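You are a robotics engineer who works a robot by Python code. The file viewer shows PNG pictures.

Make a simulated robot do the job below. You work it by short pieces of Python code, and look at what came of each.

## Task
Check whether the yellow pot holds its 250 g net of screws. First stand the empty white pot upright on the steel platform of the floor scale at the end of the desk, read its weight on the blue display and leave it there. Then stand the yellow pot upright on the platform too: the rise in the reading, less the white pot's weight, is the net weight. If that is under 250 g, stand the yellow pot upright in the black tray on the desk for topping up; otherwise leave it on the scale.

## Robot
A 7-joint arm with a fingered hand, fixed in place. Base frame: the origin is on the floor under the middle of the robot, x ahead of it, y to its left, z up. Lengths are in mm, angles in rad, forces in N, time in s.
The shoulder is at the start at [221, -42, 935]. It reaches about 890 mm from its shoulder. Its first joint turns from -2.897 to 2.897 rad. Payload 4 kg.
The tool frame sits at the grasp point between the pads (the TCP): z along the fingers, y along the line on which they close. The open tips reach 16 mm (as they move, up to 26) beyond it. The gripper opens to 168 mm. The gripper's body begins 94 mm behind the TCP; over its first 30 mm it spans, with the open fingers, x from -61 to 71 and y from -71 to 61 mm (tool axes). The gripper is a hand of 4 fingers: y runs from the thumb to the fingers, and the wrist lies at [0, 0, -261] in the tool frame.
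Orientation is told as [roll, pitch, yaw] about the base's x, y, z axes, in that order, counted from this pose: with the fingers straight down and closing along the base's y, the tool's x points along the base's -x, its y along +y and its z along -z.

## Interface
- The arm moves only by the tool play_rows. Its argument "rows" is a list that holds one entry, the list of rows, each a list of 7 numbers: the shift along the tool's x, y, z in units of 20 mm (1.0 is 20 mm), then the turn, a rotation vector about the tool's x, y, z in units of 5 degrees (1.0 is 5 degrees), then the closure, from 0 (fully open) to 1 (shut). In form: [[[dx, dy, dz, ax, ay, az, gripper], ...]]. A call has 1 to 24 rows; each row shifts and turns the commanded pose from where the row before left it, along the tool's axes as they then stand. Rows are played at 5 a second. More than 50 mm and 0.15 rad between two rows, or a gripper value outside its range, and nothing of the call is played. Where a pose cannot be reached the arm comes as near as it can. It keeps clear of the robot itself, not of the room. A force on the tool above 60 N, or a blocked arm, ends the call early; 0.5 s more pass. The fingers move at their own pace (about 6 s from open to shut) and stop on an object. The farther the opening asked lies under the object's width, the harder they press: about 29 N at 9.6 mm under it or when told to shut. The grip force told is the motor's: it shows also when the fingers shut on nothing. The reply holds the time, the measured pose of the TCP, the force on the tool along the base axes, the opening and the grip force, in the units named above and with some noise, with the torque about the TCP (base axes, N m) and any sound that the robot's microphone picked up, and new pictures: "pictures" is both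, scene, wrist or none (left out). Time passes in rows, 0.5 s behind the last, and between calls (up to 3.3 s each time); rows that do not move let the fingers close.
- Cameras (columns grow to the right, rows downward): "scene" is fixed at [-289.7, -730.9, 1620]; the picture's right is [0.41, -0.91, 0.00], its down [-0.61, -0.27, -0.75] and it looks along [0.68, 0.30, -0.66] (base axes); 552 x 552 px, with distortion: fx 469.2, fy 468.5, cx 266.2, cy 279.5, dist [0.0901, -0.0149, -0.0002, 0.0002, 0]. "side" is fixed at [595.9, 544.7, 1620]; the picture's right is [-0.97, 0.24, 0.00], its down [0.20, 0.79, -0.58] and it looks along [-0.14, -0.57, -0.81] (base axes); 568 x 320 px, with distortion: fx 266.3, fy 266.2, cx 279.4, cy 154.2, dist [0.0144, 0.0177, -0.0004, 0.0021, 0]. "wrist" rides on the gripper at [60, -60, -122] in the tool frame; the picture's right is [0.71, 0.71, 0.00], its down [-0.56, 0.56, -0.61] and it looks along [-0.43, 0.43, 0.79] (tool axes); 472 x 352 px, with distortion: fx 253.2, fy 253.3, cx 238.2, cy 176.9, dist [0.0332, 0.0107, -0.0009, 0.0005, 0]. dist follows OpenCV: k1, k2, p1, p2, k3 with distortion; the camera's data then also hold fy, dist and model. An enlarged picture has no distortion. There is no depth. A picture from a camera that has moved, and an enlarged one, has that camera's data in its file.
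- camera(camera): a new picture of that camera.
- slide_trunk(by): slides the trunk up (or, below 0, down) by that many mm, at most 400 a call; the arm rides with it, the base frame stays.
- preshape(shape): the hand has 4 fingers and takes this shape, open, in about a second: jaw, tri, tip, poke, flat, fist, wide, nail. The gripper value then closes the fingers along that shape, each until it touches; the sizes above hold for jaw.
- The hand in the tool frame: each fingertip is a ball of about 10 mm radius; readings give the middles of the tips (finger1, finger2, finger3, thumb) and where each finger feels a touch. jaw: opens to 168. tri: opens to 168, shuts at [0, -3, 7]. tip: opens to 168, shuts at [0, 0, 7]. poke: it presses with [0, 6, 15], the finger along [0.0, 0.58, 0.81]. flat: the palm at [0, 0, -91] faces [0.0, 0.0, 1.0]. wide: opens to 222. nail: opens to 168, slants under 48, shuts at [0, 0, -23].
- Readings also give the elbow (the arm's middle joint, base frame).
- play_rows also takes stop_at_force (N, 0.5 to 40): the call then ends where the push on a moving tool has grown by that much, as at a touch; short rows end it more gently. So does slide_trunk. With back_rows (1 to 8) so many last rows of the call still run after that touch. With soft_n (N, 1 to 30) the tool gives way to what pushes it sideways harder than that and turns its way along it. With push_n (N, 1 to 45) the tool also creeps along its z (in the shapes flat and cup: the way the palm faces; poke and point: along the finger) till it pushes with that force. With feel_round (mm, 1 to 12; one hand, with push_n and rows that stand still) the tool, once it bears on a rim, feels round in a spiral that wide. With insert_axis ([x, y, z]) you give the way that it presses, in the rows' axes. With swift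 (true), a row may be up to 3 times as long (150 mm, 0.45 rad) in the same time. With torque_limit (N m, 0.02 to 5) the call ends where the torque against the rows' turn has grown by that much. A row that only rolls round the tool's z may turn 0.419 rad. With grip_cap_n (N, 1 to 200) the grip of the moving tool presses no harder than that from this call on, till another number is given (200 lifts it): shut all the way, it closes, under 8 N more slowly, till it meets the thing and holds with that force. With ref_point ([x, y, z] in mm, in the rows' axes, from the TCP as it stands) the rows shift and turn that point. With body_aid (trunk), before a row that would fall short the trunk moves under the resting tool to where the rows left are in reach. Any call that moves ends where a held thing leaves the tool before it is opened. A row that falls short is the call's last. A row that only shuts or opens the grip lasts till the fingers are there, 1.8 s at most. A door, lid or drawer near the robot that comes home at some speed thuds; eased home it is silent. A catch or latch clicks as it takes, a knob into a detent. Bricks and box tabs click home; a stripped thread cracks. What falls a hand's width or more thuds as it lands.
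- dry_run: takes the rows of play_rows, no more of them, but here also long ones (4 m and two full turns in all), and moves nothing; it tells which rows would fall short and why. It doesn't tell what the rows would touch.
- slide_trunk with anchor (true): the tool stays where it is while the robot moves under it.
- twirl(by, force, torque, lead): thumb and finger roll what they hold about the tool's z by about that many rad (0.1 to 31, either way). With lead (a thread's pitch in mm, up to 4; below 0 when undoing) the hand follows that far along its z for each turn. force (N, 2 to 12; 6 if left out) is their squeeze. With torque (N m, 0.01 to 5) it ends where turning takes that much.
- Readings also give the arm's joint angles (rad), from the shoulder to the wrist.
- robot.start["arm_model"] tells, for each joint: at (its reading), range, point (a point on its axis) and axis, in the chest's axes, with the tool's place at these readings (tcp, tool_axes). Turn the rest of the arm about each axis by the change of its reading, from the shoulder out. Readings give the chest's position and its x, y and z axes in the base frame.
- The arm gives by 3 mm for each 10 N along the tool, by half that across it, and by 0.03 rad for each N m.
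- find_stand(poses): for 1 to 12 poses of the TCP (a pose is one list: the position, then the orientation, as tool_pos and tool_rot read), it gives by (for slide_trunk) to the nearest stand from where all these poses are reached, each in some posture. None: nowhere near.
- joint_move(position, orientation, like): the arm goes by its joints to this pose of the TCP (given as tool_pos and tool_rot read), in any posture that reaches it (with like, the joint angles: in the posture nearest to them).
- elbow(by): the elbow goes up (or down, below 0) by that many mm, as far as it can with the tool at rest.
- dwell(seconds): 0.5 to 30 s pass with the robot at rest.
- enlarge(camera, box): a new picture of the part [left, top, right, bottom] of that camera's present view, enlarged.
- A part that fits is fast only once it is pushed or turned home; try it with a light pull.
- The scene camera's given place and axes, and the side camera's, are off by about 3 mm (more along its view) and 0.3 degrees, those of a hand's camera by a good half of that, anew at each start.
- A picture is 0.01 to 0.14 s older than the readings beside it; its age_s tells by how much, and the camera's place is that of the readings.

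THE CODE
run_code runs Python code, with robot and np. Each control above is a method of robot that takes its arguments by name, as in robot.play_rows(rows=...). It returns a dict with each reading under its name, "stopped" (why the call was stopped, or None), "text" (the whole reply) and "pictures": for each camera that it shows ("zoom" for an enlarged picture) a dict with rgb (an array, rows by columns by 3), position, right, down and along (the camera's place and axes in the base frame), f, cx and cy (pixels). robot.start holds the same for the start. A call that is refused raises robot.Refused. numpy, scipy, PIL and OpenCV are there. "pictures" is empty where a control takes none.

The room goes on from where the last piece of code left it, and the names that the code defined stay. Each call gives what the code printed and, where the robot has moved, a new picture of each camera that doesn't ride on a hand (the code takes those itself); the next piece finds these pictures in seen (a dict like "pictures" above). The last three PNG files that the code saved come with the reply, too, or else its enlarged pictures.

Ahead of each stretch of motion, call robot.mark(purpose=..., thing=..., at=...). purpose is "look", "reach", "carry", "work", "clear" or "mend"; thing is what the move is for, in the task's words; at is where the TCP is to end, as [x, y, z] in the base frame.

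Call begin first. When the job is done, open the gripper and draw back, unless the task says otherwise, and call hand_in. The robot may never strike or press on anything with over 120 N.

Request:
begin()

```text
The code runs in /workdir/runs/start0.
clock: 0.0
tool_pos: [506.0, -51.4, 1143.4]
tool_rot: [0.001, 0.0, -0.001]
ft_force: [0.6, 0.4, -0.8]
wrist_torque: [-0.01, 0.0, -0.01]
opening: 167.8
gripper_force: 0.1
shape: jaw
fingertips: [[93.7, -0.6, 7.1], [0.3, 93.1, 6.8], [-92.5, -0.1, 7.1], [0.3, -93.6, 7.1]]
joint angles: [0.255, -0.223, -0.037, 1.276, 0.0, 1.902, -1.602]
elbow: [249.2, -44.0, 1278.9]
trunk travel left (down, up): [-499.0, 91.0]
chest position: [-0.7, -0.4, 1014.4]
chest axes: [[1.0, 0.0004, 0.0], [-0.0004, 1.0, 0.0], [0.0, 0.0, 1.0]]
at 0 s; pictures: scene, side
```

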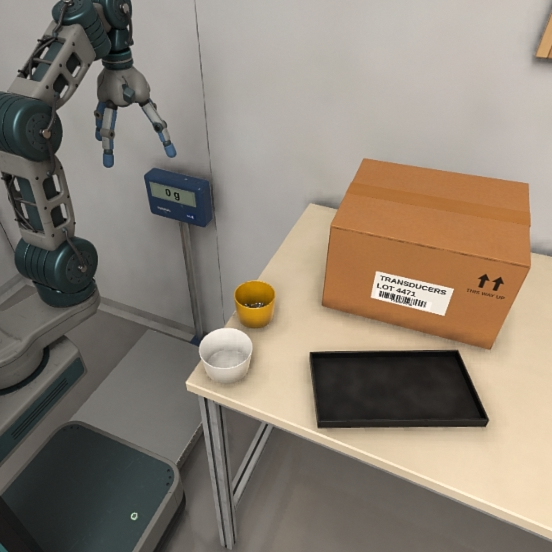

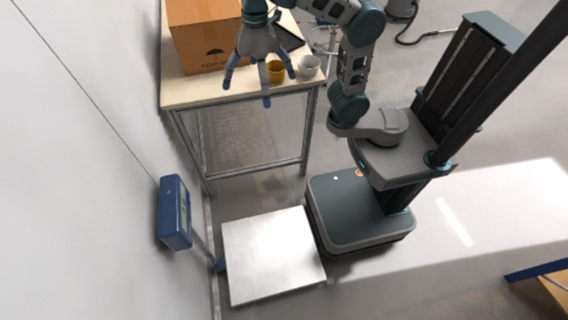

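```python
import json
from PIL import Image
print({k:v for k,v in robot.start.items() if k not in('pictures',)})
for k,p in robot.start['pictures'].items(): print(k,{a:b for a,b in p.items() if a!='rgb'})
def sv(p,n): Image.fromarray(np.asarray(p['rgb']).astype(np.uint8)).save(n)
z1=robot.enlarge(camera='scene',box=[180,265,300,395]); sv(z1['pictures']['zoom'],'a.png')
z2=robot.enlarge(camera='side',box=[255,40,335,100]); sv(z2['pictures']['zoom'],'b.png')
w=robot.camera(camera='wrist'); sv(w['pictures']['wrist'],'c.png')
for z in (z1,z2): print({a:b for a,b in z['pictures']['zoom'].items() if a!='rgb'}, z['pictures']['zoom']['rgb'].shape)
print({a:b for a,b in w['pictures']['wrist'].items() if a!='rgb'})
```

```text
{'stopped': None, 'text': 'clock: 0.0\ntool_pos: [506.0, -51.4, 1143.4]\ntool_rot: [0.001, 0.0, -0.001]\nft_force: [0.6, 0.4, -0.8]\nwrist_torque: [-0.01, 0.0, -0.01]\nopening: 167.8\ngripper_force: 0.1\nshape: jaw\nfingertips: [[93.7, -0.6, 7.1], [0.3, 93.1, 6.8], [-92.5, -0.1, 7.1], [0.3, -93.6, 7.1]]\njoint angles: [0.255, -0.223, -0.037, 1.276, 0.0, 1.902, -1.602]\nelbow: [249.2, -44.0, 1278.9]\ntrunk travel left (down, up): [-499.0, 91.0]\nchest position: [-0.7, -0.4, 1014.4]\nchest axes: [[1.0, 0.0004, 0.0], [-0.0004, 1.0, 0.0], [0.0, 0.0, 1.0]]', 'clock': 0.0, 'tool_pos': [506.0, -51.4, 1143.4], 'tool_rot': [0.001, 0.0, -0.001], 'ft_force': [0.6, 0.4, -0.8], 'wrist_torque': [-0.01, 0.0, -0.01], 'opening': 167.8, 'gripper_force': 0.1, 'shape': 'jaw', 'fingertips': [[93.7, -0.6, 7.1], [0.3, 93.1, 6.8], [-92.5, -0.1, 7.1], [0.3, -93.6, 7.1]], 'joint angles': [0.255, -0.223, -0.037, 1.276, 0.0, 1.902, -1.602], 'elbow': [249.2, -44.0, 1278.9], 'trunk travel left (down, up)': [-499.0, 91.0], 'chest position': [-0.7, -0.4, 1014.4], 'chest axes': [[1.0, 0.0004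, 0.0], [-0.0004, 1.0, 0.0], [0.0, 0.0, 1.0]], 'arm_model': {'at': [0.25517, -0.22323, -0.03718, 1.27601, 0.0, 1.90293, -1.60291], 'range': [[-2.86234, 2.86234], [-2.35619, 2.35619], [-1.46608, 2.05949], [0.03491, 2.56563], [-1.46608, 1.46608], [-2.00713, 2.00713], [-3.00197, 3.00197]], 'point': [[60.0, 0.0, -159.7], [220.6, -41.9, -79.7], [220.6, -41.9, 0.1], [246.7, -42.8, 263.5], [434.9, -48.8, 366.4], [505.7, -51.0, 390.8], [505.7, -51.0, 320.8]], 'axis': [[0.0, 0.0, -1.0], [0.0, 0.0, -1.0], [0.0318, 0.9995, 0.0], [0.0318, 0.9995, 0.0], [0.3258, -0.0103, -0.9454], [0.0318, 0.9995, 0.0], [0.0, 0.0, -1.0]], 'slides': [False, False, False, False, False, False, False], 'tcp': [505.7, -51.0, 130.1], 'tool_axes': [[-1.0, -0.0003, 0.0], [-0.0003, 1.0, 0.0], [0.0, 0.0, -1.0]]}}
scene {'position': array([-289.7, -730.9, 1620. ]), 'right': array([ 0.4068, -0.9135,  0.    ]), 'down': array([-0.6064, -0.2701, -0.7479]), 'along': array([ 0.6832,  0.3043, -0.6639]), 'f': 469.2, 'cx': 266.2, 'cy': 279.5, 'fy': 468.5, 'dist': array([ 0.0901, -0.0149, -0.0002,  0.0002,  0.    ]), 'model': 'radial', 'age_s': 0.04}
wrist {'position': array([ 444.2, -112.1, 1266. ]), 'right': array([-7.065e-01,  7.077e-01,  3.000e-04]), 'down': array([0.5584, 0.5571, 0.6147]), 'along': array([ 0.4349,  0.4345, -0.7888]), 'f': 253.2, 'cx': 238.2, 'cy': 176.9, 'fy': 253.3, 'dist': array([ 0.0332,  0.0107, -0.0009,  0.0005,  0.    ]), 'model': 'radial', 'age_s': 0.046}
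side {'position': array([ 595.9,  544.7, 1620. ]), 'right': array([-0.9704,  0.2414,  0.    ]), 'down': array([ 0.196 ,  0.7878, -0.5839]), 'along': array([-0.1409, -0.5666, -0.8118]), 'f': 266.3, 'cx': 279.4, 'cy': 154.2, 'fy': 266.2, 'dist': array([ 0.0144,  0.0177, -0.0004,  0.0021,  0.    ]), 'model': 'radial', 'age_s': 0.079}
{'position': array([-289.7, -730.9, 1620. ]), 'right': array([ 0.4068, -0.9135,  0.    ]), 'down': array([-0.6064, -0.2701, -0.7479]), 'along': array([ 0.6832,  0.3043, -0.6639]), 'f': 1999.6, 'cx': 387.1, 'cy': 61.8, 'age_s': 0.04} (552, 552, 3)
{'position': array([ 595.9,  544.7, 1620. ]), 'right': array([-0.9704,  0.2414,  0.    ]), 'down': array([ 0.196 ,  0.7878, -0.5839]), 'along': array([-0.1409, -0.5666, -0.8118]), 'f': 1421.6, 'cx': 201.1, 'cy': 607.5, 'age_s': 0.079} (319, 568, 3)
{'position': array([ 444.2, -112.1, 1266. ]), 'right': array([-7.065e-01,  7.077e-01,  3.000e-04]), 'down': array([0.5584, 0.5571, 0.6147]), 'along': array([ 0.4349,  0.4345, -0.7888]), 'f': 253.2, 'cx': 238.2, 'cy': 176.9, 'fy': 253.3, 'dist': array([ 0.0332,  0.0107, -0.0009,  0.0005,  0.    ]), 'model': 'radial', 'age_s': 0.046}
at 0 s; pictures: a.png, b.png, c.png
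```

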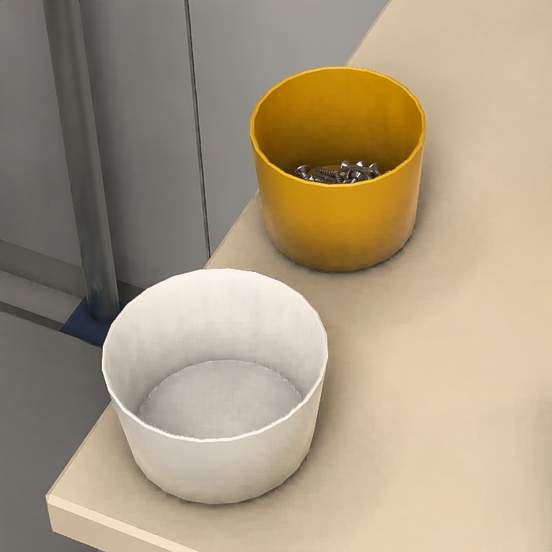

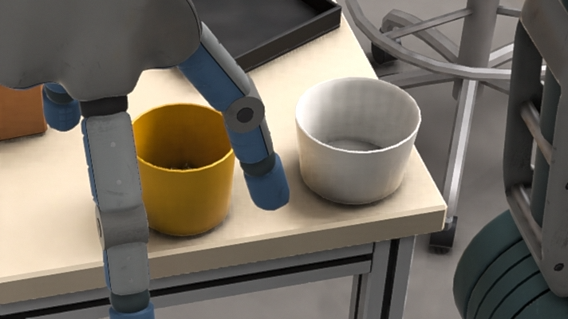

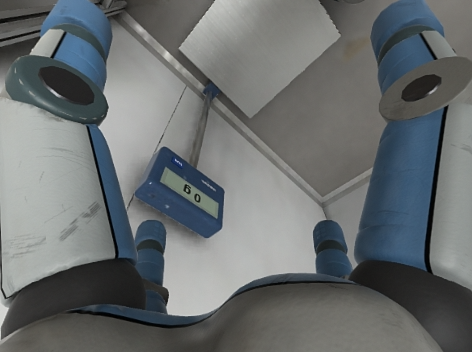

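```python
import cv2
from scipy.spatial.transform import Rotation as Rot
from scipy.optimize import least_squares
def ray(p,u,v):
    fy=p.get('fy',p['f'])
    if 'dist' in p:
        K=np.array([[p['f'],0,p['cx']],[0,fy,p['cy']],[0,0,1]])
        x,y=cv2.undistortPoints(np.array([[[u,v]]],float),K,np.array(p['dist']))[0,0]
    else: x=(u-p['cx'])/p['f']; y=(v-p['cy'])/fy
    d=np.array(p['along'])+x*np.array(p['right'])+y*np.array(p['down'])
    return np.array(p['position'],float),d/np.linalg.norm(d)
def proj(p,X):
    X=np.atleast_2d(X)-np.array(p['position'])
    z=X@np.array(p['along']); x=X@np.array(p['right'])/z; y=X@np.array(p['down'])/z
    if 'dist' in p:
        k1,k2,p1,p2,k3=p['dist']; r=x*x+y*y; s=1+k1*r+k2*r*r+k3*r**3
        x,y=x*s+2*p1*x*y+p2*(r+2*x*x), y*s+p1*(r+2*y*y)+2*p2*x*y
    return np.c_[p['f']*x+p['cx'],p.get('fy',p['f'])*y+p['cy']]
def onz(p,u,v,z):
    o,d=ray(p,u,v); return o+d*(z-o[2])/d[2]
def tri(*obs):
    A=np.zeros((3,3));b=np.zeros(3)
    R=[ray(*o) for o in obs]
    for o,d in R:
        M=np.eye(3)-np.outer(d,d);A+=M;b+=M@o
    X=np.linalg.solve(A,b)
    return X.round(1),[round(float(np.linalg.norm(np.cross(X-o,d))),1) for o,d in R]
def zoom(cam,box,n=None):
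    p=robot.enlarge(camera=cam,box=box)['pictures']['zoom']
    if n: sv(p,n)
    return p
A=z1['pictures']['zoom'];B=z2['pictures']['zoom'];W0=w['pictures']['wrist']
print('desk corner',tri((A,47,495),(B,446,205)))
print('white rim',tri((A,215,354),(B,358,114)))
print('yellow rim',tri((A,338,126),(B,180,136)))
S1=zoom('side',[200,190,350,320],'a.png')
S2=zoom('scene',[40,290,240,490],'b.png')
S3=zoom('wrist',[160,0,360,140],'c.png')
```

```text
desk corner (array([ 161.4, -353.6,  845. ]), [1.9, 1.9])
white rim (array([ 226. , -412.4,  904.7]), [2.0, 2.0])
yellow rim (array([ 378.4, -404.7,  915.3]), [1.4, 1.4])
at 0 s; pictures: a.png, b.png, c.png
```

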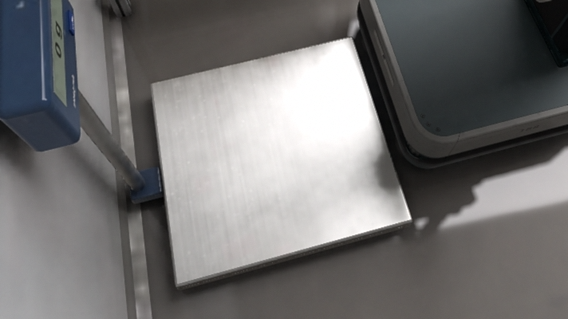

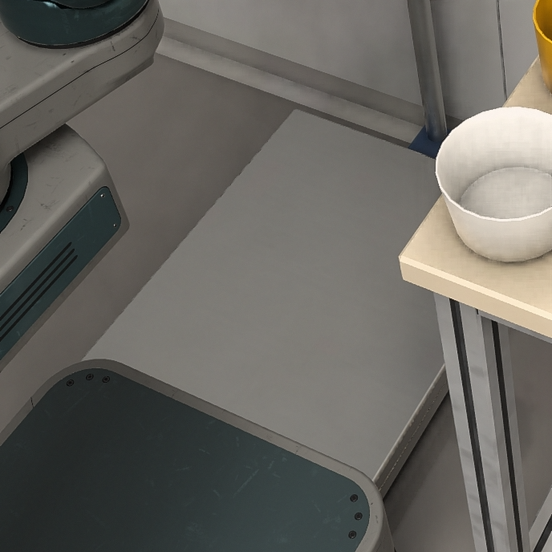

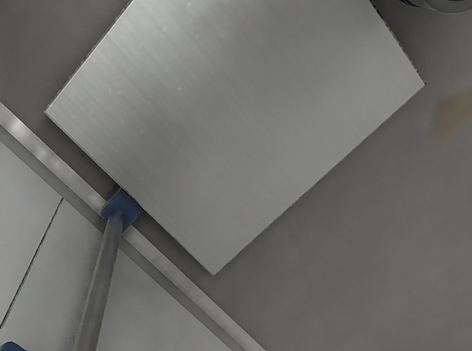

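```python
print(tri((S1,177,284),(S2,296,109),(S3,213,274)))
print(tri((S1,152,83),(S3,46,112)))
print(tri((S1,411,220),(S3,424,84)))
for z in (50,60,70,80):
    print(z,[onz(S1,*q,z).round(0) for q in [(177,284),(152,83),(352,38),(411,220)]])
Wz=zoom('scene',[190,318,262,390],'a.png')
Yz=zoom('scene',[222,270,288,336],'b.png')
Sz=zoom('side',[262,48,326,88],'c.png')
```

```text
(array([792.8, 321.2,  69.6]), [1.8, 1.1, 1.8])
(array([ 790.5, -120.7,   70.9]), [0.6, 0.6])
(array([283. , 323.3,  72.4]), [0.8, 0.8])
50 [array([793., 319.,  50.]), array([ 793., -129.,   50.]), array([ 278., -125.,   50.]), array([278., 320.,  50.])]
60 [array([792., 320.,  60.]), array([ 791., -125.,   60.]), array([ 280., -121.,   60.]), array([280., 322.,  60.])]
70 [array([791., 322.,  70.]), array([ 790., -121.,   70.]), array([ 282., -117.,   70.]), array([282., 323.,  70.])]
80 [array([790., 323.,  80.]), array([ 789., -117.,   80.]), array([ 284., -113.,   80.]), array([284., 324.,  80.])]
at 0 s; pictures: a.png, b.png, c.png
```

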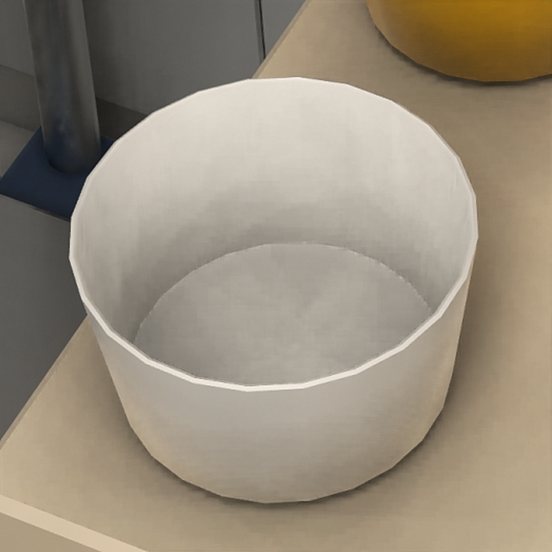

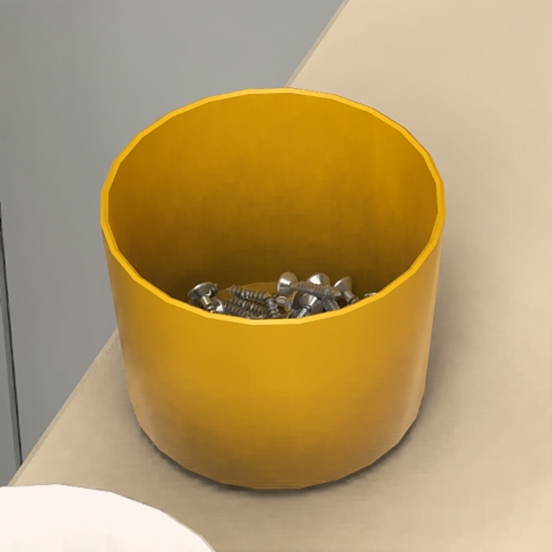

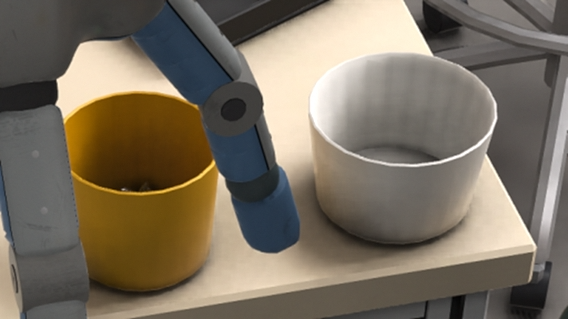

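```python
def fitc(obs,x0,fixz=None):
    def res(q):
        z=q[3] if fixz is None else fixz
        return [np.linalg.norm(onz(p,u,v,z)[:2]-q[:2])-q[2] for p,pts in obs for u,v in pts]
    r=least_squares(res,x0); return r.x.round(1),np.std(r.fun).round(2)
wr1=[(70,250),(88,180),(160,109),(253,79),(300,77),(388,99),(454,155),(477,232),(468,277),(410,351),(305,387),(248,391),(142,358),(82,293)]
wr2=[(308,104),(330,70),(390,52),(440,58),(482,80),(497,112),(480,144),(440,163),(400,167),(350,155),(318,128)]
print('white rim',fitc([(Wz,wr1),(Sz,wr2)],[226,-412,50,905]))
yr1=[(100,208),(117,156),(170,110),(245,89),(288,87),(365,105),(426,152),(445,213),(412,278),(330,319),(250,324),(170,304),(113,251)]
yr2=[(66,116),(100,96),(135,91),(180,98),(214,165),(190,184),(140,195),(100,189),(74,176)]
print('yel rim',fitc([(Yz,yr1),(Sz,yr2)],[378,-404,45,915]))
wb1=[(150,455),(185,483),(228,499),(275,503),(322,498),(365,484),(400,463),(428,432)]
wb2=[(326,215),(350,233),(380,242),(410,243),(440,235),(463,216)]
print('white base',fitc([(Wz,wb1),(Sz,wb2)],[226,-412,50,845]),fitc([(Wz,wb1),(Sz,wb2)],[226,-412,50],845))
yb1=[(145,432),(180,466),(215,482),(260,490),(300,488),(345,475),(385,450),(412,421)]
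yb2=[(95,280),(120,289),(150,291),(180,282),(203,264)]
print('yel base',fitc([(Yz,yb1),(Sz,yb2)],[378,-404,45,845]),fitc([(Yz,yb1),(Sz,yb2)],[378,-404,45],845))
T1=zoom('scene',[295,290,505,500],'a.png')
T2=zoom('side',[150,0,340,120],'b.png')
T3=zoom('side',[140,160,240,290],'c.png')
sc=robot.start['pictures']['scene']; sd=robot.start['pictures']['side']
print('tray',[onz(sc,*q,865).round(0) for q in [(310,352),(458,350),(488,420),(318,422)]])
print('box',[onz(sc,*q,845).round(0) for q in [(322,305),(491,349)]])
print('desk',[onz(sc,*q,845).round(0) for q in [(186,383),(310,204),(551,530)]])
```

```text
white rim (array([ 227.3, -411.9,   52. ,  905.1]), np.float64(1.74))
yel rim (array([ 379.6, -403.5,   45. ,  915.3]), np.float64(1.61))
white base (array([ 227.2, -411.7,   43.4,  847.6]), np.float64(1.15)) (array([ 226.7, -412.1,   41.5]), np.float64(1.28))
yel base (array([ 379.6, -403. ,   40.2,  848.9]), np.float64(1.36)) (array([ 379.1, -403.6,   37.1]), np.float64(1.65))
tray [array([ 318., -559.,  865.]), array([ 448., -831.,  865.]), array([ 303., -898.,  865.]), array([ 173., -627.,  865.])]
box [array([ 479., -532.,  845.]), array([ 499., -895.,  845.])]
desk [array([ 161., -356.,  845.]), array([ 877., -357.,  845.]), array([ 162., -999.,  845.])]
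at 0 s; pictures: a.png, b.png, c.png
```

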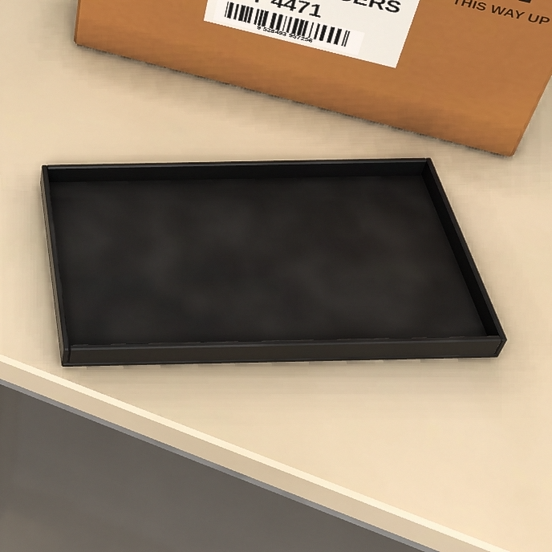

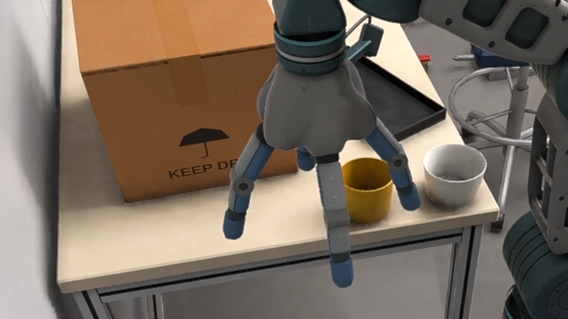

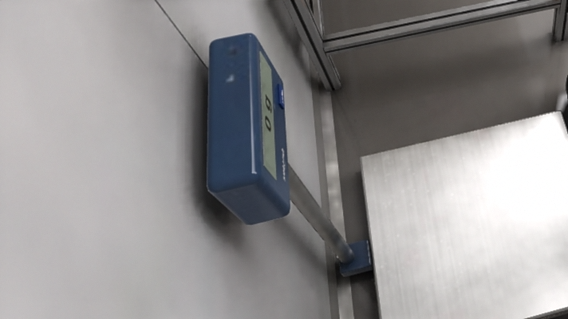

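```python
R0=np.diag([-1.,1,-1])
def Rm(rpy): return Rot.from_euler('xyz',rpy).as_matrix()@R0
st=dict(robot.start)
def show(r):
    global st
    st=r
    for k in ('clock','stopped','tool_pos','tool_rot','ft_force','opening','gripper_force','fingertips','joint angles','elbow','trunk travel left (down, up)'):
        pass
    print(r['text']); print('--')
    return r
def smooth_path(pts,rad=60):
    pts=[np.array(p,float) for p in pts]; out=[pts[0]]
    for i in range(1,len(pts)-1):
        a,b,c=pts[i-1],pts[i],pts[i+1]
        la,lc=np.linalg.norm(a-b),np.linalg.norm(c-b)
        r=rad[i-1] if hasattr(rad,'__len__') else rad
        r1=min(r,la*(0.5 if i>1 else 0.7)); r2=min(r,lc*(0.5 if i<len(pts)-2 else 0.7))
        p0=b+(a-b)/la*r1;p2=b+(c-b)/lc*r2
        for t in np.linspace(0,1,20): out.append((1-t)**2*p0+2*t*(1-t)*b+t*t*p2)
    out.append(pts[-1]); return np.array(out)
def plan(way,rpy,g,vmax=42,rad=60,g0=None,ramp=3,start=None,n=None,verbose=False):
    p0,r0=(st['tool_pos'],st['tool_rot']) if start is None else start
    P=smooth_path([p0]+list(way),rad); s=np.r_[0,np.cumsum(np.linalg.norm(np.diff(P,axis=0),axis=1))]
    Ra=Rm(r0);Rb=Rm(rpy); rv=Rot.from_matrix(Ra.T@Rb).as_rotvec()
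    def prof(n):
        v=np.array([min(1,(i+.7)/ramp,(n-i-.3)/ramp) for i in range(n)]); return v/v.sum()
    if n is None:
        n=1
        while prof(n).max()*s[-1]>vmax or prof(n).max()*np.linalg.norm(rv)>0.13: n+=1
    f=np.cumsum(prof(n)); rows=[]; p=np.array(p0,float);R=Ra
    for k,u in enumerate(f):
        q=np.array([np.interp(u*s[-1],s,P[:,j]) for j in range(3)]); Rn=Ra@Rot.from_rotvec(rv*u).as_matrix()
        gg=g if g0 is None else g0+(g-g0)*u
        rows.append([*(R.T@(q-p)/20),*(np.degrees(Rot.from_matrix(R.T@Rn).as_rotvec())/5),float(np.clip(gg,0,1))]); p,R=q,Rn
        if verbose: print(q.round(0))
    return [[float(x) for x in r] for r in rows]
YAW=[0,0,-np.pi/4]
rows=plan([[300,-400,1060],[227.3,-412,975]],YAW,0.15,rad=120,g0=0)
print(len(rows)); print(robot.dry_run(rows=[rows])['text'])
for P in ([227,-412,885],[380,-403,890],[227,-412,980],[300,-705,895],[300,-705,980],[480,170,108],[480,30,112],[430,170,108],[430,0,112],[540,170,108],[540,30,108]):
    print(P,robot.find_stand(poses=[P+YAW])['text'])
```

```text
15
every row is in reach
fingertips at the last pose, as now bent (base frame): [[162.0, -347.0, 969.0], [293.0, -346.0, 969.0], [293.0, -478.0, 969.0], [162.0, -478.0, 969.0]]
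[227, -412, 885] by: 0.0
[380, -403, 890] by: 0.0
[227, -412, 980] by: 0.0
[300, -705, 895] by: None
[300, -705, 980] by: None
[480, 170, 108] by: -300.0
[480, 30, 112] by: -200.0
[430, 170, 108] by: -300.0
[430, 0, 112] by: -200.0
[540, 170, 108] by: -300.0
[540, 30, 108] by: -300.0
at 0 s; pictures: scene, side
```

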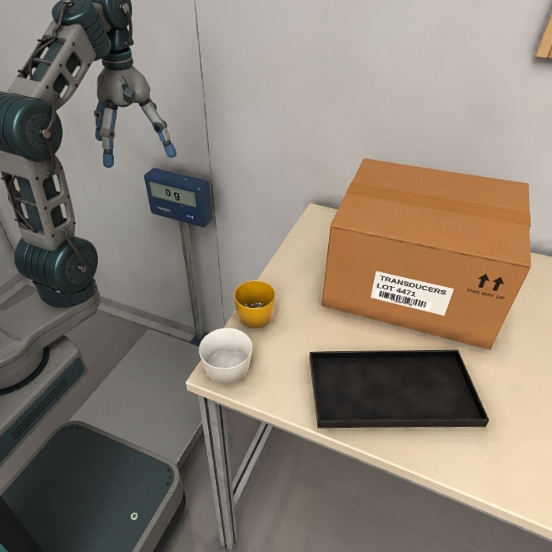

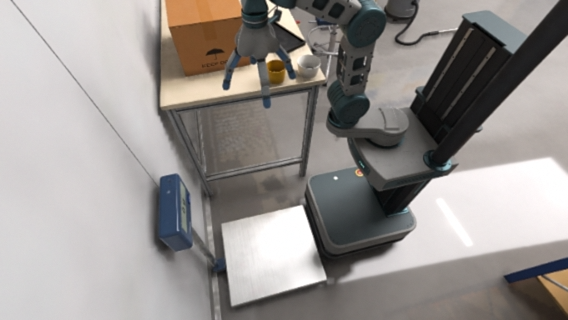

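```python
tc=[onz(T1,*q,863) for q in [(42,166),(430,158),(506,341),(62,348)]]
print(np.round(tc)); print(tri((T1,62,348),(T2,445,108)))
m=(tc[0]+tc[3])/2; d=(tc[1]+tc[2])/2-m; d/=np.linalg.norm(d)
for s_ in (55,65,75,85,95):
    P=(m+d*s_).round(0)
    print(s_,P,[robot.find_stand(poses=[[P[0],P[1],z]+YAW])['by'] for z in (890,930,960)])
am=robot.start['arm_model']
def fk(q,chest=(-0.7,-0.4,1014.4)):
    T=np.eye(4);pts=[]
    for i in range(7):
        a=np.array(am['axis'][i]);p=np.array(am['point'][i]);R=Rot.from_rotvec(a/np.linalg.norm(a)*(q[i]-am['at'][i])).as_matrix()
        pts.append(T[:3,:3]@p+T[:3,3]+chest)
        M=np.eye(4);M[:3,:3]=R;M[:3,3]=p-R@p;T=T@M
    return np.array(pts),T[:3,:3]@am['tcp']+T[:3,3]+chest,T[:3,:3]@np.array(am['tool_axes']).T
print('display',tri((sc,175,192),(sd,184,208),(W0,190,192)))
print('base front corner',[onz(sd,*q,z).round(0) for q in[(309,180),(330,250)] for z in (200,250,300)])
print('box top',tri((sc,331,225),(T2,274,43)))
zoom('side',[290,100,450,270],'a.png');zoom('scene',[0,250,260,552],'b.png');zoom('scene',[135,160,220,235],'c.png')
```

```text
[[ 320. -558.  863.]
 [ 450. -831.  863.]
 [ 304. -900.  863.]
 [ 176. -625.  863.]]
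(array([ 172.5, -625.4,  867.3]), [0.6, 0.6])
55 [ 271. -641.  863.] [None, None, None]
65 [ 275. -650.  863.] [None, None, None]
75 [ 280. -659.  863.] [None, None, None]
85 [ 284. -668.  863.] [None, None, None]
95 [ 288. -677.  863.] [None, None, None]
display (array([821.5,  99.1, 796.1]), [8.9, 9.4, 2.9])
base front corner [array([ 220., -213.,  200.]), array([ 234., -187.,  250.]), array([ 247., -160.,  300.]), array([243., 213., 200.]), array([255., 225., 250.]), array([268., 237., 300.])]
box top (array([ 484.1, -531.7, 1071. ]), [2.4, 2.4])
at 0 s; pictures: scene, side, a.png, b.png, c.png
```

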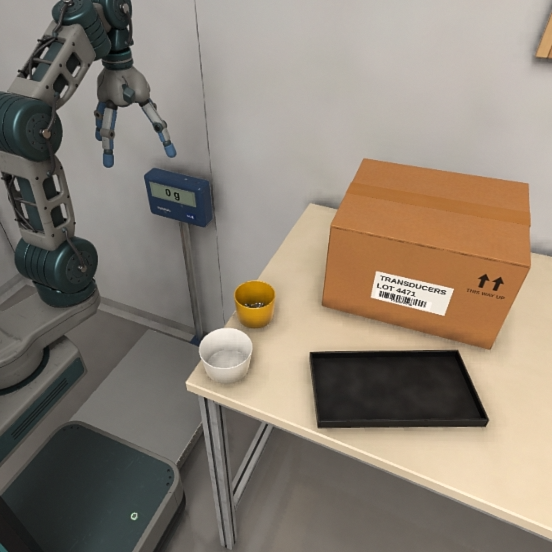

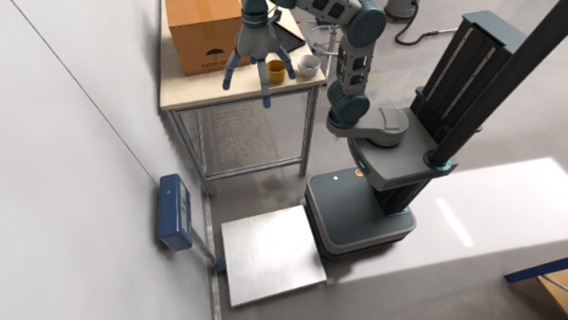

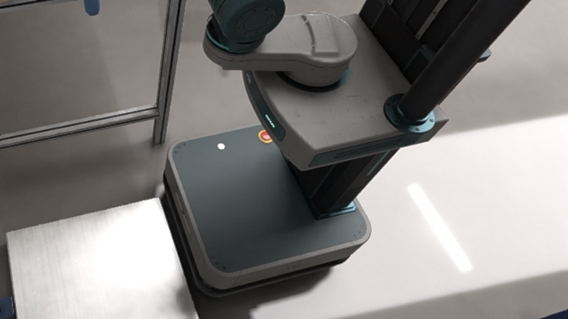

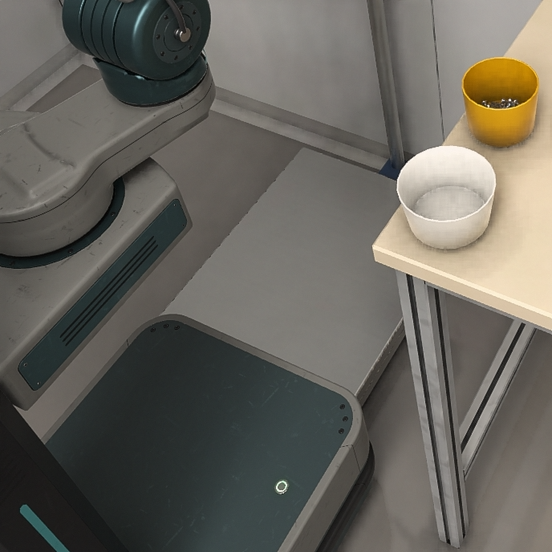

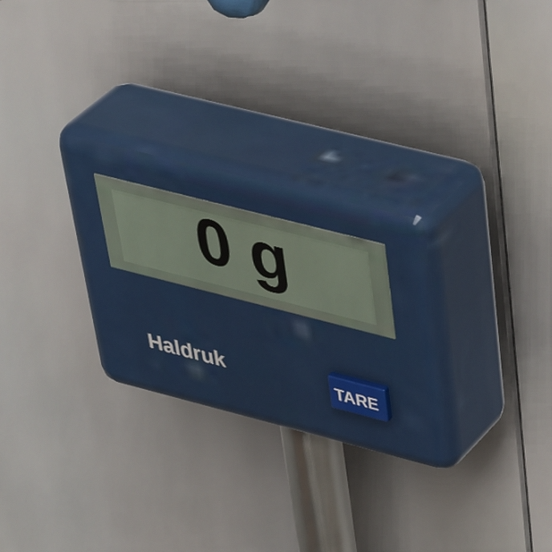

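```python
def longrows(poses,g=0.4,start=None):
    p,R=(np.array(st['tool_pos'],float),Rm(st['tool_rot'])) if start is None else (np.array(start[0],float),Rm(start[1]))
    rows=[]
    for q,r in poses:
        q=np.array(q,float);Rn=Rm(r)
        rows.append([float(x) for x in [*(R.T@(q-p)/20),*(np.degrees(Rot.from_matrix(R.T@Rn).as_rotvec())/5),g]]);p,R=q,Rn
    return rows
for P in ([275,-650],[260,-655],[300,-705]):
    print(P,robot.dry_run(rows=[longrows([([350,-400,980],YAW),(P+[940],YAW),(P+[890],YAW)])])['text'])
for y in (-560,-580,-600,-620,-640):
    print(y,[robot.find_stand(poses=[[260,y,890,0,0,a]])['by'] for a in (-.785,-1.57,-2.36,0)])
pts,_,_=fk(am['at']);print(pts, np.linalg.norm(pts[3]-pts[2]),np.linalg.norm(pts[5]-pts[3]))
```

```text
[275, -650] every row is in reach
fingertips at the last pose, as now bent (base frame): [[210.0, -584.0, 885.0], [341.0, -584.0, 885.0], [341.0, -716.0, 885.0], [210.0, -716.0, 885.0]]
[260, -655] every row is in reach
fingertips at the last pose, as now bent (base frame): [[195.0, -590.0, 885.0], [326.0, -589.0, 885.0], [326.0, -721.0, 885.0], [195.0, -721.0, 885.0]]
[300, -705] would fall short: row 2, 3 (row 2: the arm can't take that pose from this posture; short by 71.0 mm and 0.0 rad; no clear posture reaches the last pose from here; it does with the tool turned by [-0.192, -0.192, 0.0] rad about the base axes; with body_aid the robot looks for a place from which the rows are in reach)
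fingertips at the last pose, as now bent (base frame): [[235.0, -639.0, 885.0], [366.0, -639.0, 885.0], [366.0, -771.0, 885.0], [235.0, -771.0, 885.0]]
-560 [0.0, 0.0, 0.0, 0.0]
-580 [0.0, 0.0, 0.0, 0.0]
-600 [0.0, 0.0, 0.0, 0.0]
-620 [None, None, None, None]
-640 [None, None, None, None]
[[ 5.9300e+01 -4.0000e-01  8.5470e+02]
 [ 2.1990e+02 -4.2300e+01  9.3470e+02]
 [ 2.1990e+02 -4.2300e+01  1.0145e+03]
 [ 2.4600e+02 -4.3200e+01  1.2779e+03]
 [ 4.3420e+02 -4.9200e+01  1.3808e+03]
 [ 5.0500e+02 -5.1400e+01  1.4052e+03]
 [ 5.0500e+02 -5.1400e+01  1.3352e+03]] 264.69148078470533 288.71011412834156
at 0 s; pictures: scene, side
```

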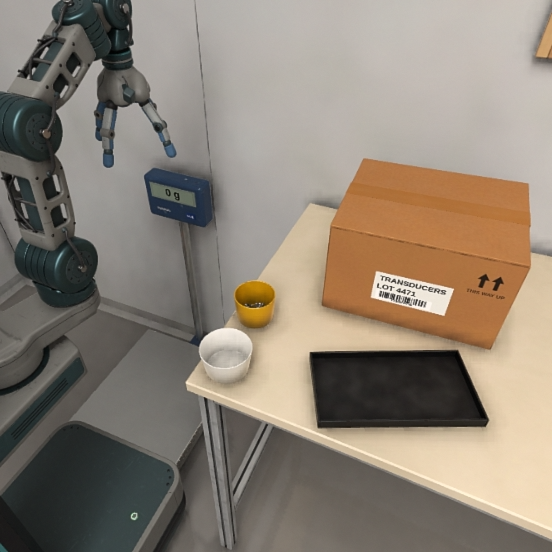

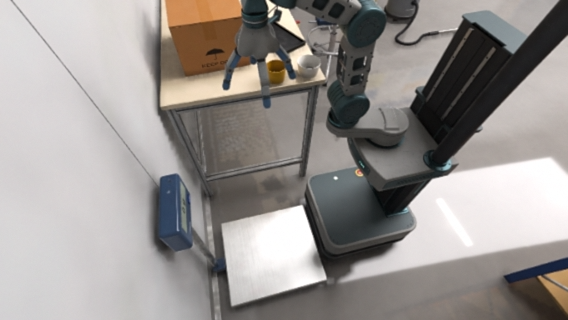

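```python
robot.mark(purpose='reach',thing='white pot',at=[227.3,-412,888])
rows=plan([[290,-385,1050],[227.3,-412,965]],YAW,0.13,rad=120,g0=0)
r=show(robot.play_rows(rows=[rows],pictures='wrist'))
def overlay(p,circles,n,scale=2):
    im=cv2.resize(np.asarray(p['rgb']).astype(np.uint8),None,fx=scale,fy=scale,interpolation=cv2.INTER_CUBIC)
    for x,y,rr,z in circles:
        t=np.linspace(0,2*np.pi,48,endpoint=False)
        for u,v in proj(p,np.c_[x+rr*np.cos(t),y+rr*np.sin(t),z+0*t]):
            if abs(u)<5000 and abs(v)<5000: cv2.circle(im,(int((u+.5)*scale),int((v+.5)*scale)),1,(255,0,0),-1)
    Image.fromarray(im).save(n)
Wp=r['pictures']['wrist']
overlay(Wp,[(227.3,-411.9,52,905),(379.6,-403.5,45,915.3)],'a.png')
zoom('scene',[150,220,320,400],'b.png')
```

```text
clock: 3.5
tool_pos: [229.5, -412.1, 965.6]
tool_rot: [0.002, 0.0, -0.778]
ft_force: [0.2, 0.4, -0.9]
wrist_torque: [0.0, -0.01, -0.04]
opening: 146.4
gripper_force: 0.1
shape: jaw
fingertips: [[82.4, 0.0, 6.8], [0.2, 81.5, 6.7], [-82.5, 0.0, 7.3], [-0.1, -83.0, 6.5]]
joint angles: [1.134, 0.082, -0.152, 2.026, -0.012, 1.269, -1.997]
elbow: [128.8, -145.8, 1277.1]
joints allow a turn about the tool's z of: [5.236, -1.222]
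trunk travel left (down, up): [-499.0, 91.0]
chest position: [-0.7, -0.4, 1014.4]
chest axes: [[1.0, 0.0, -0.0001], [0.0, 1.0, 0.0], [0.0001, 0.0, 1.0]]
--
at 4 s; pictures: scene, side, a.png, b.png
```

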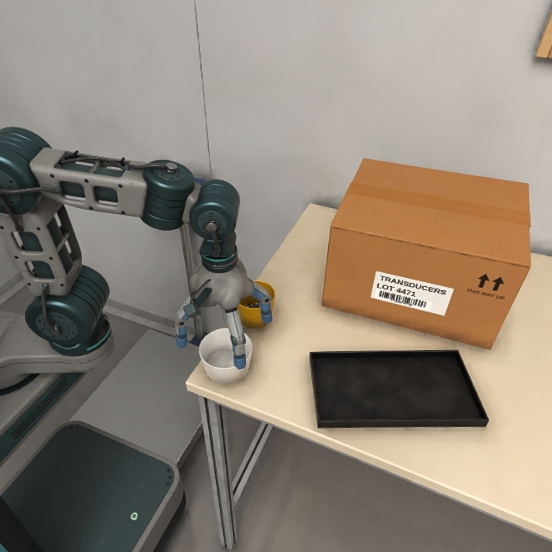

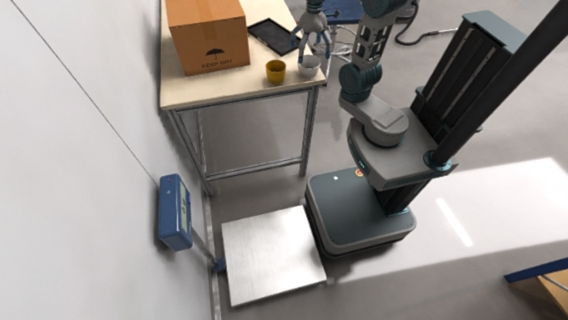

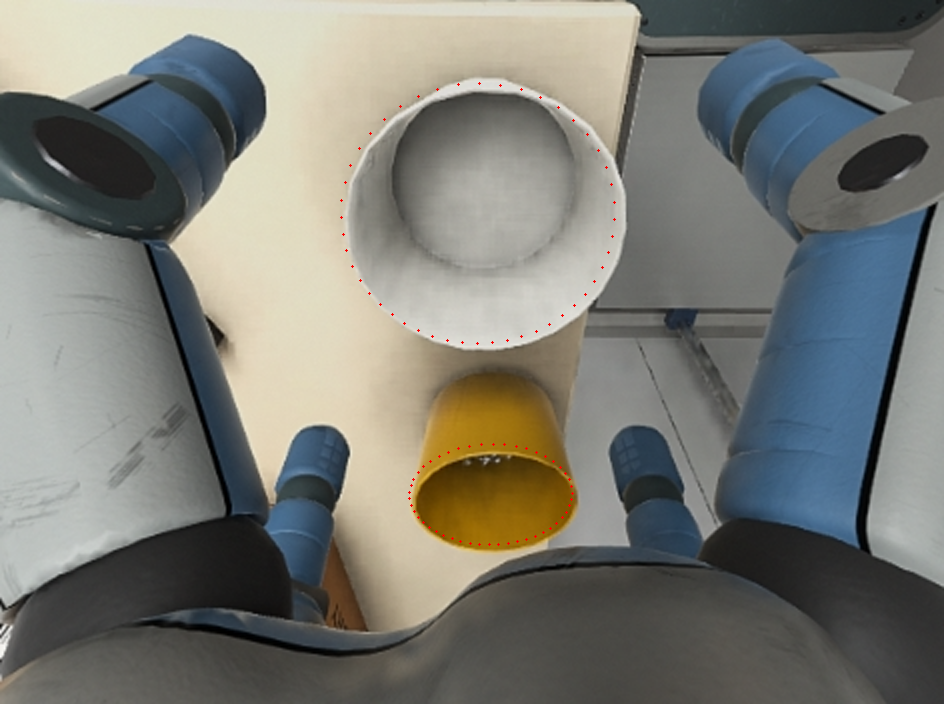

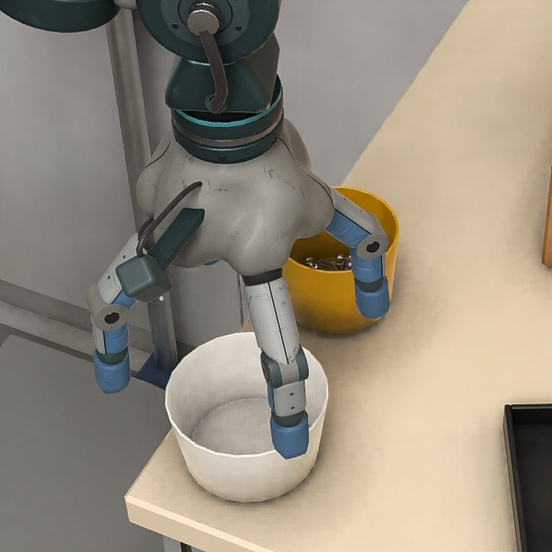

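```python
c=robot.camera(camera='wrist');Wp2=c['pictures']['wrist'];print(c['text'],Wp['position'],Wp2['position'])
h=lambda L:[(u/2-.5,v/2-.5) for u,v in L]
wr3=h([(347,215),(627,205),(485,77),(485,350),(380,300),(595,298),(590,122),(385,122)])
yr3=h([(412,502),(578,500),(495,453),(495,551)])
print(fitc([(Wp,wr3)],[227,-412,52],905),fitc([(Wp,yr3)],[380,-403,45],915))
print(fitc([(Wp,wr3),(Wz,wr1),(Sz,wr2)],[227,-412,52,905]))
print('desk corner',onz(Wp,638/2,5/2,845))
overlay(Wp2,[(227.3,-411.9,52,905),(379.6,-403.5,45,915.3)],'a.png')
# fingertips in scene cam
tips=np.array(st['fingertips'])@Rm(st['tool_rot']).T+st['tool_pos']
Z=zoom('scene',[160,270,290,400]);overlay(Z,[(t[0],t[1],10,t[2]) for t in tips],'b.png',1)
Z=zoom('side',[270,20,360,90]);overlay(Z,[(t[0],t[1],10,t[2]) for t in tips],'c.png',2)
```

```text
taken [ 142.3 -413.2 1087.6] [ 142.3 -413.2 1087.6]
(array([ 228. , -408.5,   53.7]), np.float64(0.64)) (array([ 386.8, -401.1,   46. ]), np.float64(0.64))
(array([ 227.3, -410.9,   52.4,  905.6]), np.float64(1.98))
desk corner [ 159.7443727  -349.62655551  845.        ]
at 4 s; pictures: a.png, b.png, c.png
```

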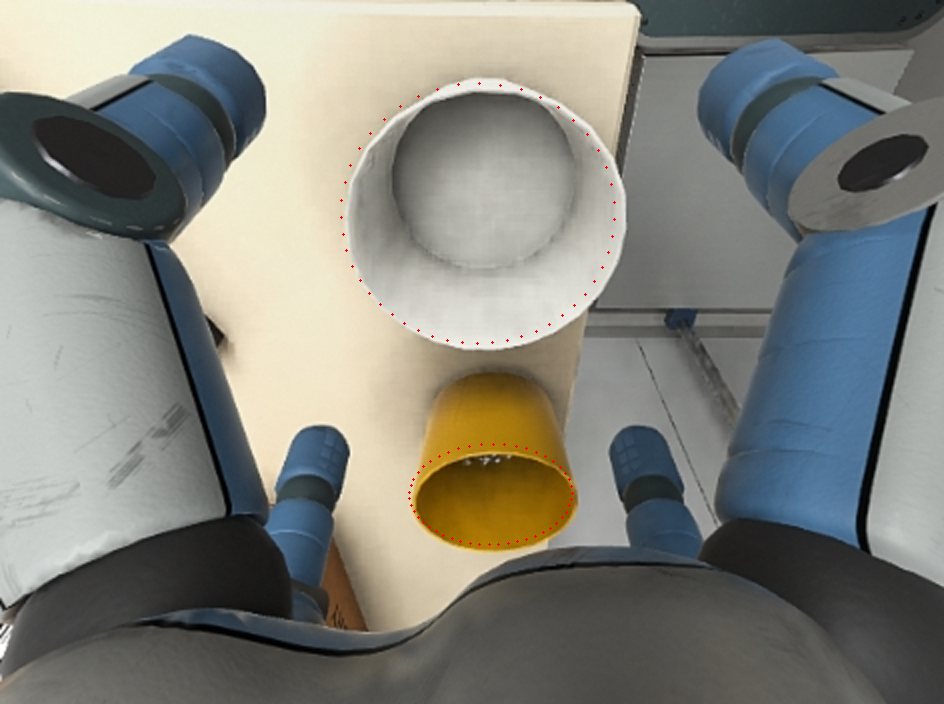

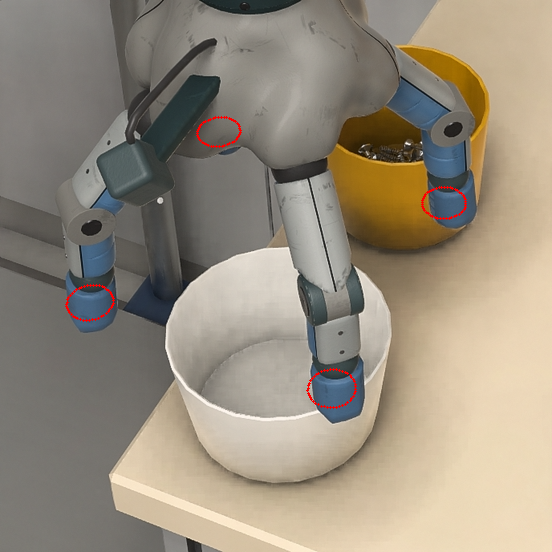

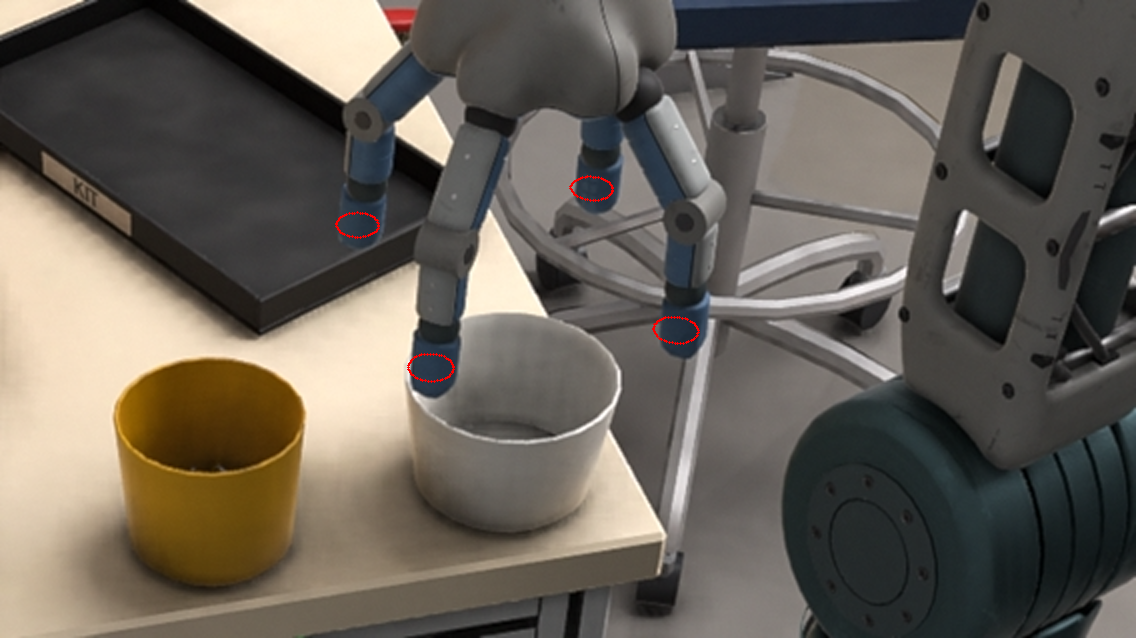

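```python
robot.mark(purpose='reach',thing='white pot',at=[228,-410,890])
rows=plan([[228,-410,890]],YAW,0.27,g0=0.13,vmax=20,ramp=2,start=([228.5,-412,965.4],[0.001,0,-0.782]))
rows+=[[0,0,0,0,0,0,1.0]]*3
r=show(robot.play_rows(rows=[rows],grip_cap_n=15,pictures='wrist'))
sv(r['pictures']['wrist'],'a.png');zoom('scene',[165,280,285,400],'b.png');zoom('side',[270,20,360,90],'c.png');
```

```text
clock: 7.0
tool_pos: [226.3, -408.5, 890.2]
tool_rot: [0.004, 0.0, -0.786]
ft_force: [-0.3, 0.4, 0.4]
mean force: [-0.23, 0.19, 0.03]
wrist_torque: [-0.01, 0.01, -0.01]
opening: 87.6
gripper_force: 14.8
shape: jaw
fingertips: [[53.5, -0.1, 6.8], [0.0, 53.1, 7.3], [-53.7, 0.3, 6.6], [-0.5, -53.0, 5.7]]
touch: [[46.3, 0.4, 5.9], [-0.1, 47.2, 6.0], [-47.5, -1.0, 6.1], [0.3, -46.3, 5.6]]
joint angles: [1.134, 0.084, -0.07, 2.224, -0.005, 0.99, -1.998]
elbow: [134.5, -165.3, 1279.6]
joints allow a turn about the tool's z of: [5.236, -1.222]
trunk travel left (down, up): [-499.0, 91.0]
chest position: [-0.7, -0.5, 1014.4]
chest axes: [[1.0, 0.0, 0.0], [0.0, 1.0, 0.0001], [0.0, -0.0001, 1.0]]
--
at 7 s; pictures: scene, side, a.png, b.png, c.png
```

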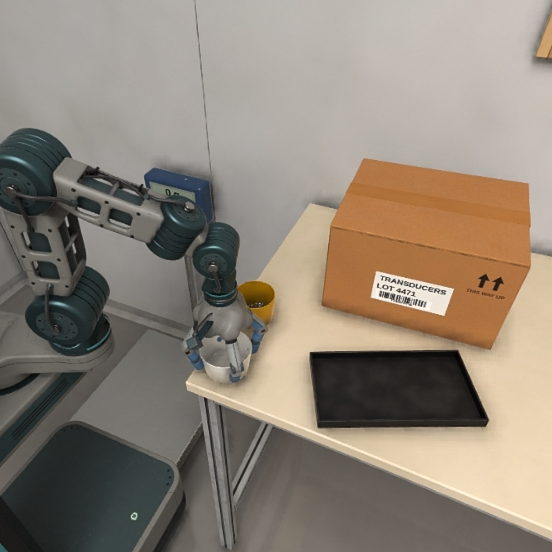

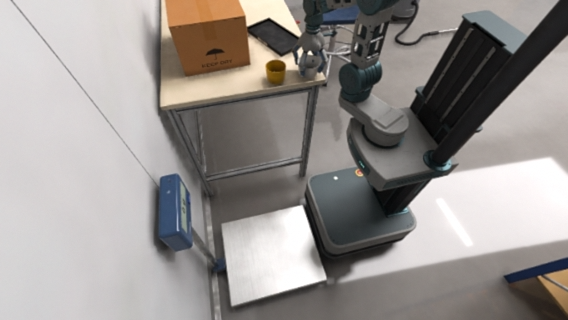

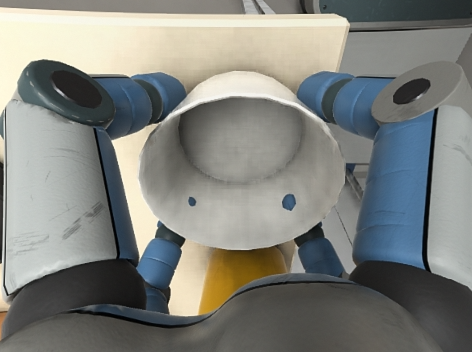

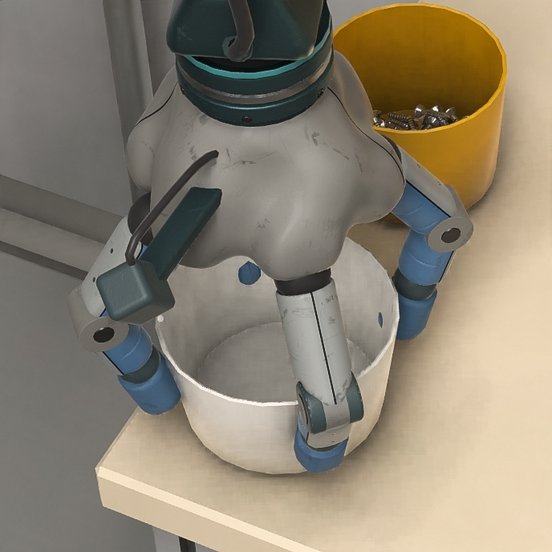

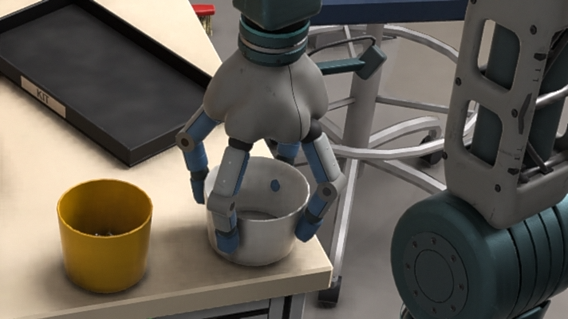

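```python
rows=plan([[229,-406,990],[410,-200,960],[505,120,700],[510,185,530]],YAW,1.0,vmax=47,rad=[60,140,120])
print(len(rows)); d=robot.dry_run(rows=[rows]); print(d['text'])
if len(rows)<=24 and d['text'].startswith('every'):
    robot.mark(purpose='carry',thing='white pot',at=[510,185,115])
    r=show(robot.play_rows(rows=[rows],grip_cap_n=11,pictures='wrist')); sv(r['pictures']['wrist'],'a.png')
```

```text
23
every row is in reach
fingertips at the last pose, as now bent (base frame): [[472.0, 220.0, 521.0], [548.0, 219.0, 521.0], [548.0, 144.0, 521.0], [472.0, 144.0, 522.0]]
clock: 12.1
tool_pos: [509.2, 182.9, 525.6]
tool_rot: [-0.005, 0.0, -0.788]
ft_force: [1.2, 0.0, -0.4]
wrist_torque: [-0.01, 0.01, 0.02]
opening: 88.3
gripper_force: 10.8
shape: jaw
fingertips: [[53.5, -0.1, 6.8], [0.0, 53.1, 7.3], [-53.7, 0.3, 6.6], [-0.5, -53.0, 5.7]]
touch: [[47.8, 1.4, 6.5], [0.0, 47.3, 6.7], [-47.9, -0.6, 6.4], [0.0, -46.0, 5.0]]
joint angles: [-0.311, -0.119, 1.225, 1.827, 0.002, 0.093, -0.354]
elbow: [453.8, 157.5, 1072.0]
joints allow a turn about the tool's z of: [3.665, -2.793]
trunk travel left (down, up): [-499.0, 91.0]
chest position: [-0.6, -0.4, 1014.4]
chest axes: [[1.0, 0.0, -0.0001], [0.0, 1.0, 0.0], [0.0001, 0.0, 1.0]]
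--
at 12 s; pictures: scene, side, a.png
```

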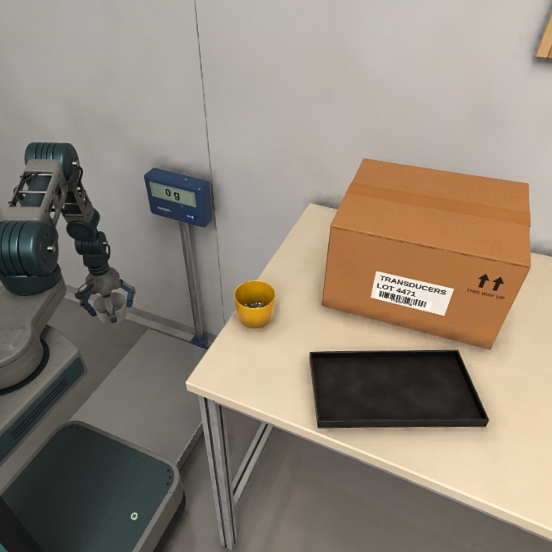

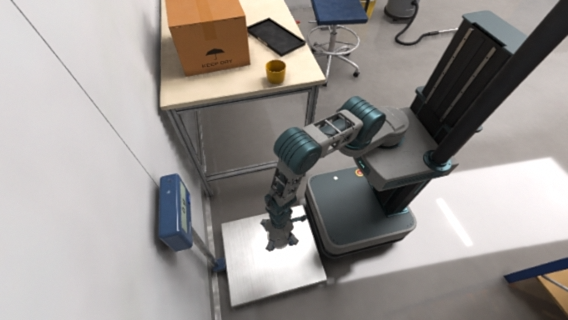

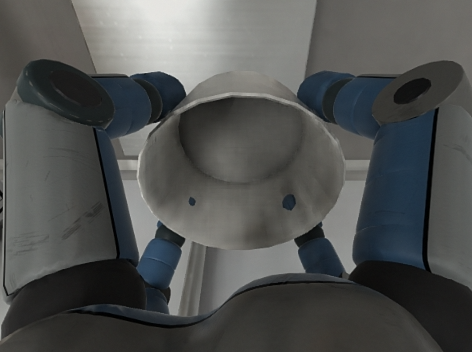

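```python
r=show(robot.slide_trunk(by=-385))
sv(robot.camera(camera='wrist')['pictures']['wrist'],'a.png');Z1=zoom('scene',[90,300,200,410],'b.png');Z2=zoom('side',[220,200,340,300],'c.png')
```

```text
clock: 17.6
tool_pos: [510.1, 182.2, 141.9]
tool_rot: [-0.005, 0.0, -0.788]
ft_force: [-0.8, -0.2, -0.8]
wrist_torque: [0.03, -0.02, 0.01]
opening: 61.1
gripper_force: 11.2
shape: jaw
fingertips: [[35.4, -0.6, 3.5], [-0.3, 35.2, 3.6], [-36.3, 0.4, 5.1], [-0.3, -34.4, 5.0]]
touch: [[56.8, 1.8, -50.3], [1.1, 48.8, -31.1], [-48.1, -0.7, -28.3], [-1.3, -56.7, -46.5]]
joint angles: [-0.347, -0.059, 1.225, 1.829, 0.002, 0.089, -0.375]
elbow: [456.5, 160.9, 687.7]
trunk travel left (down, up): [-114.0, 476.0]
chest position: [-0.1, 1.3, 632.2]
chest axes: [[1.0, 0.0, -0.0001], [0.0, 1.0, -0.0001], [0.0001, 0.0001, 1.0]]
--
at 18 s; pictures: scene, side, a.png, b.png, c.png
```

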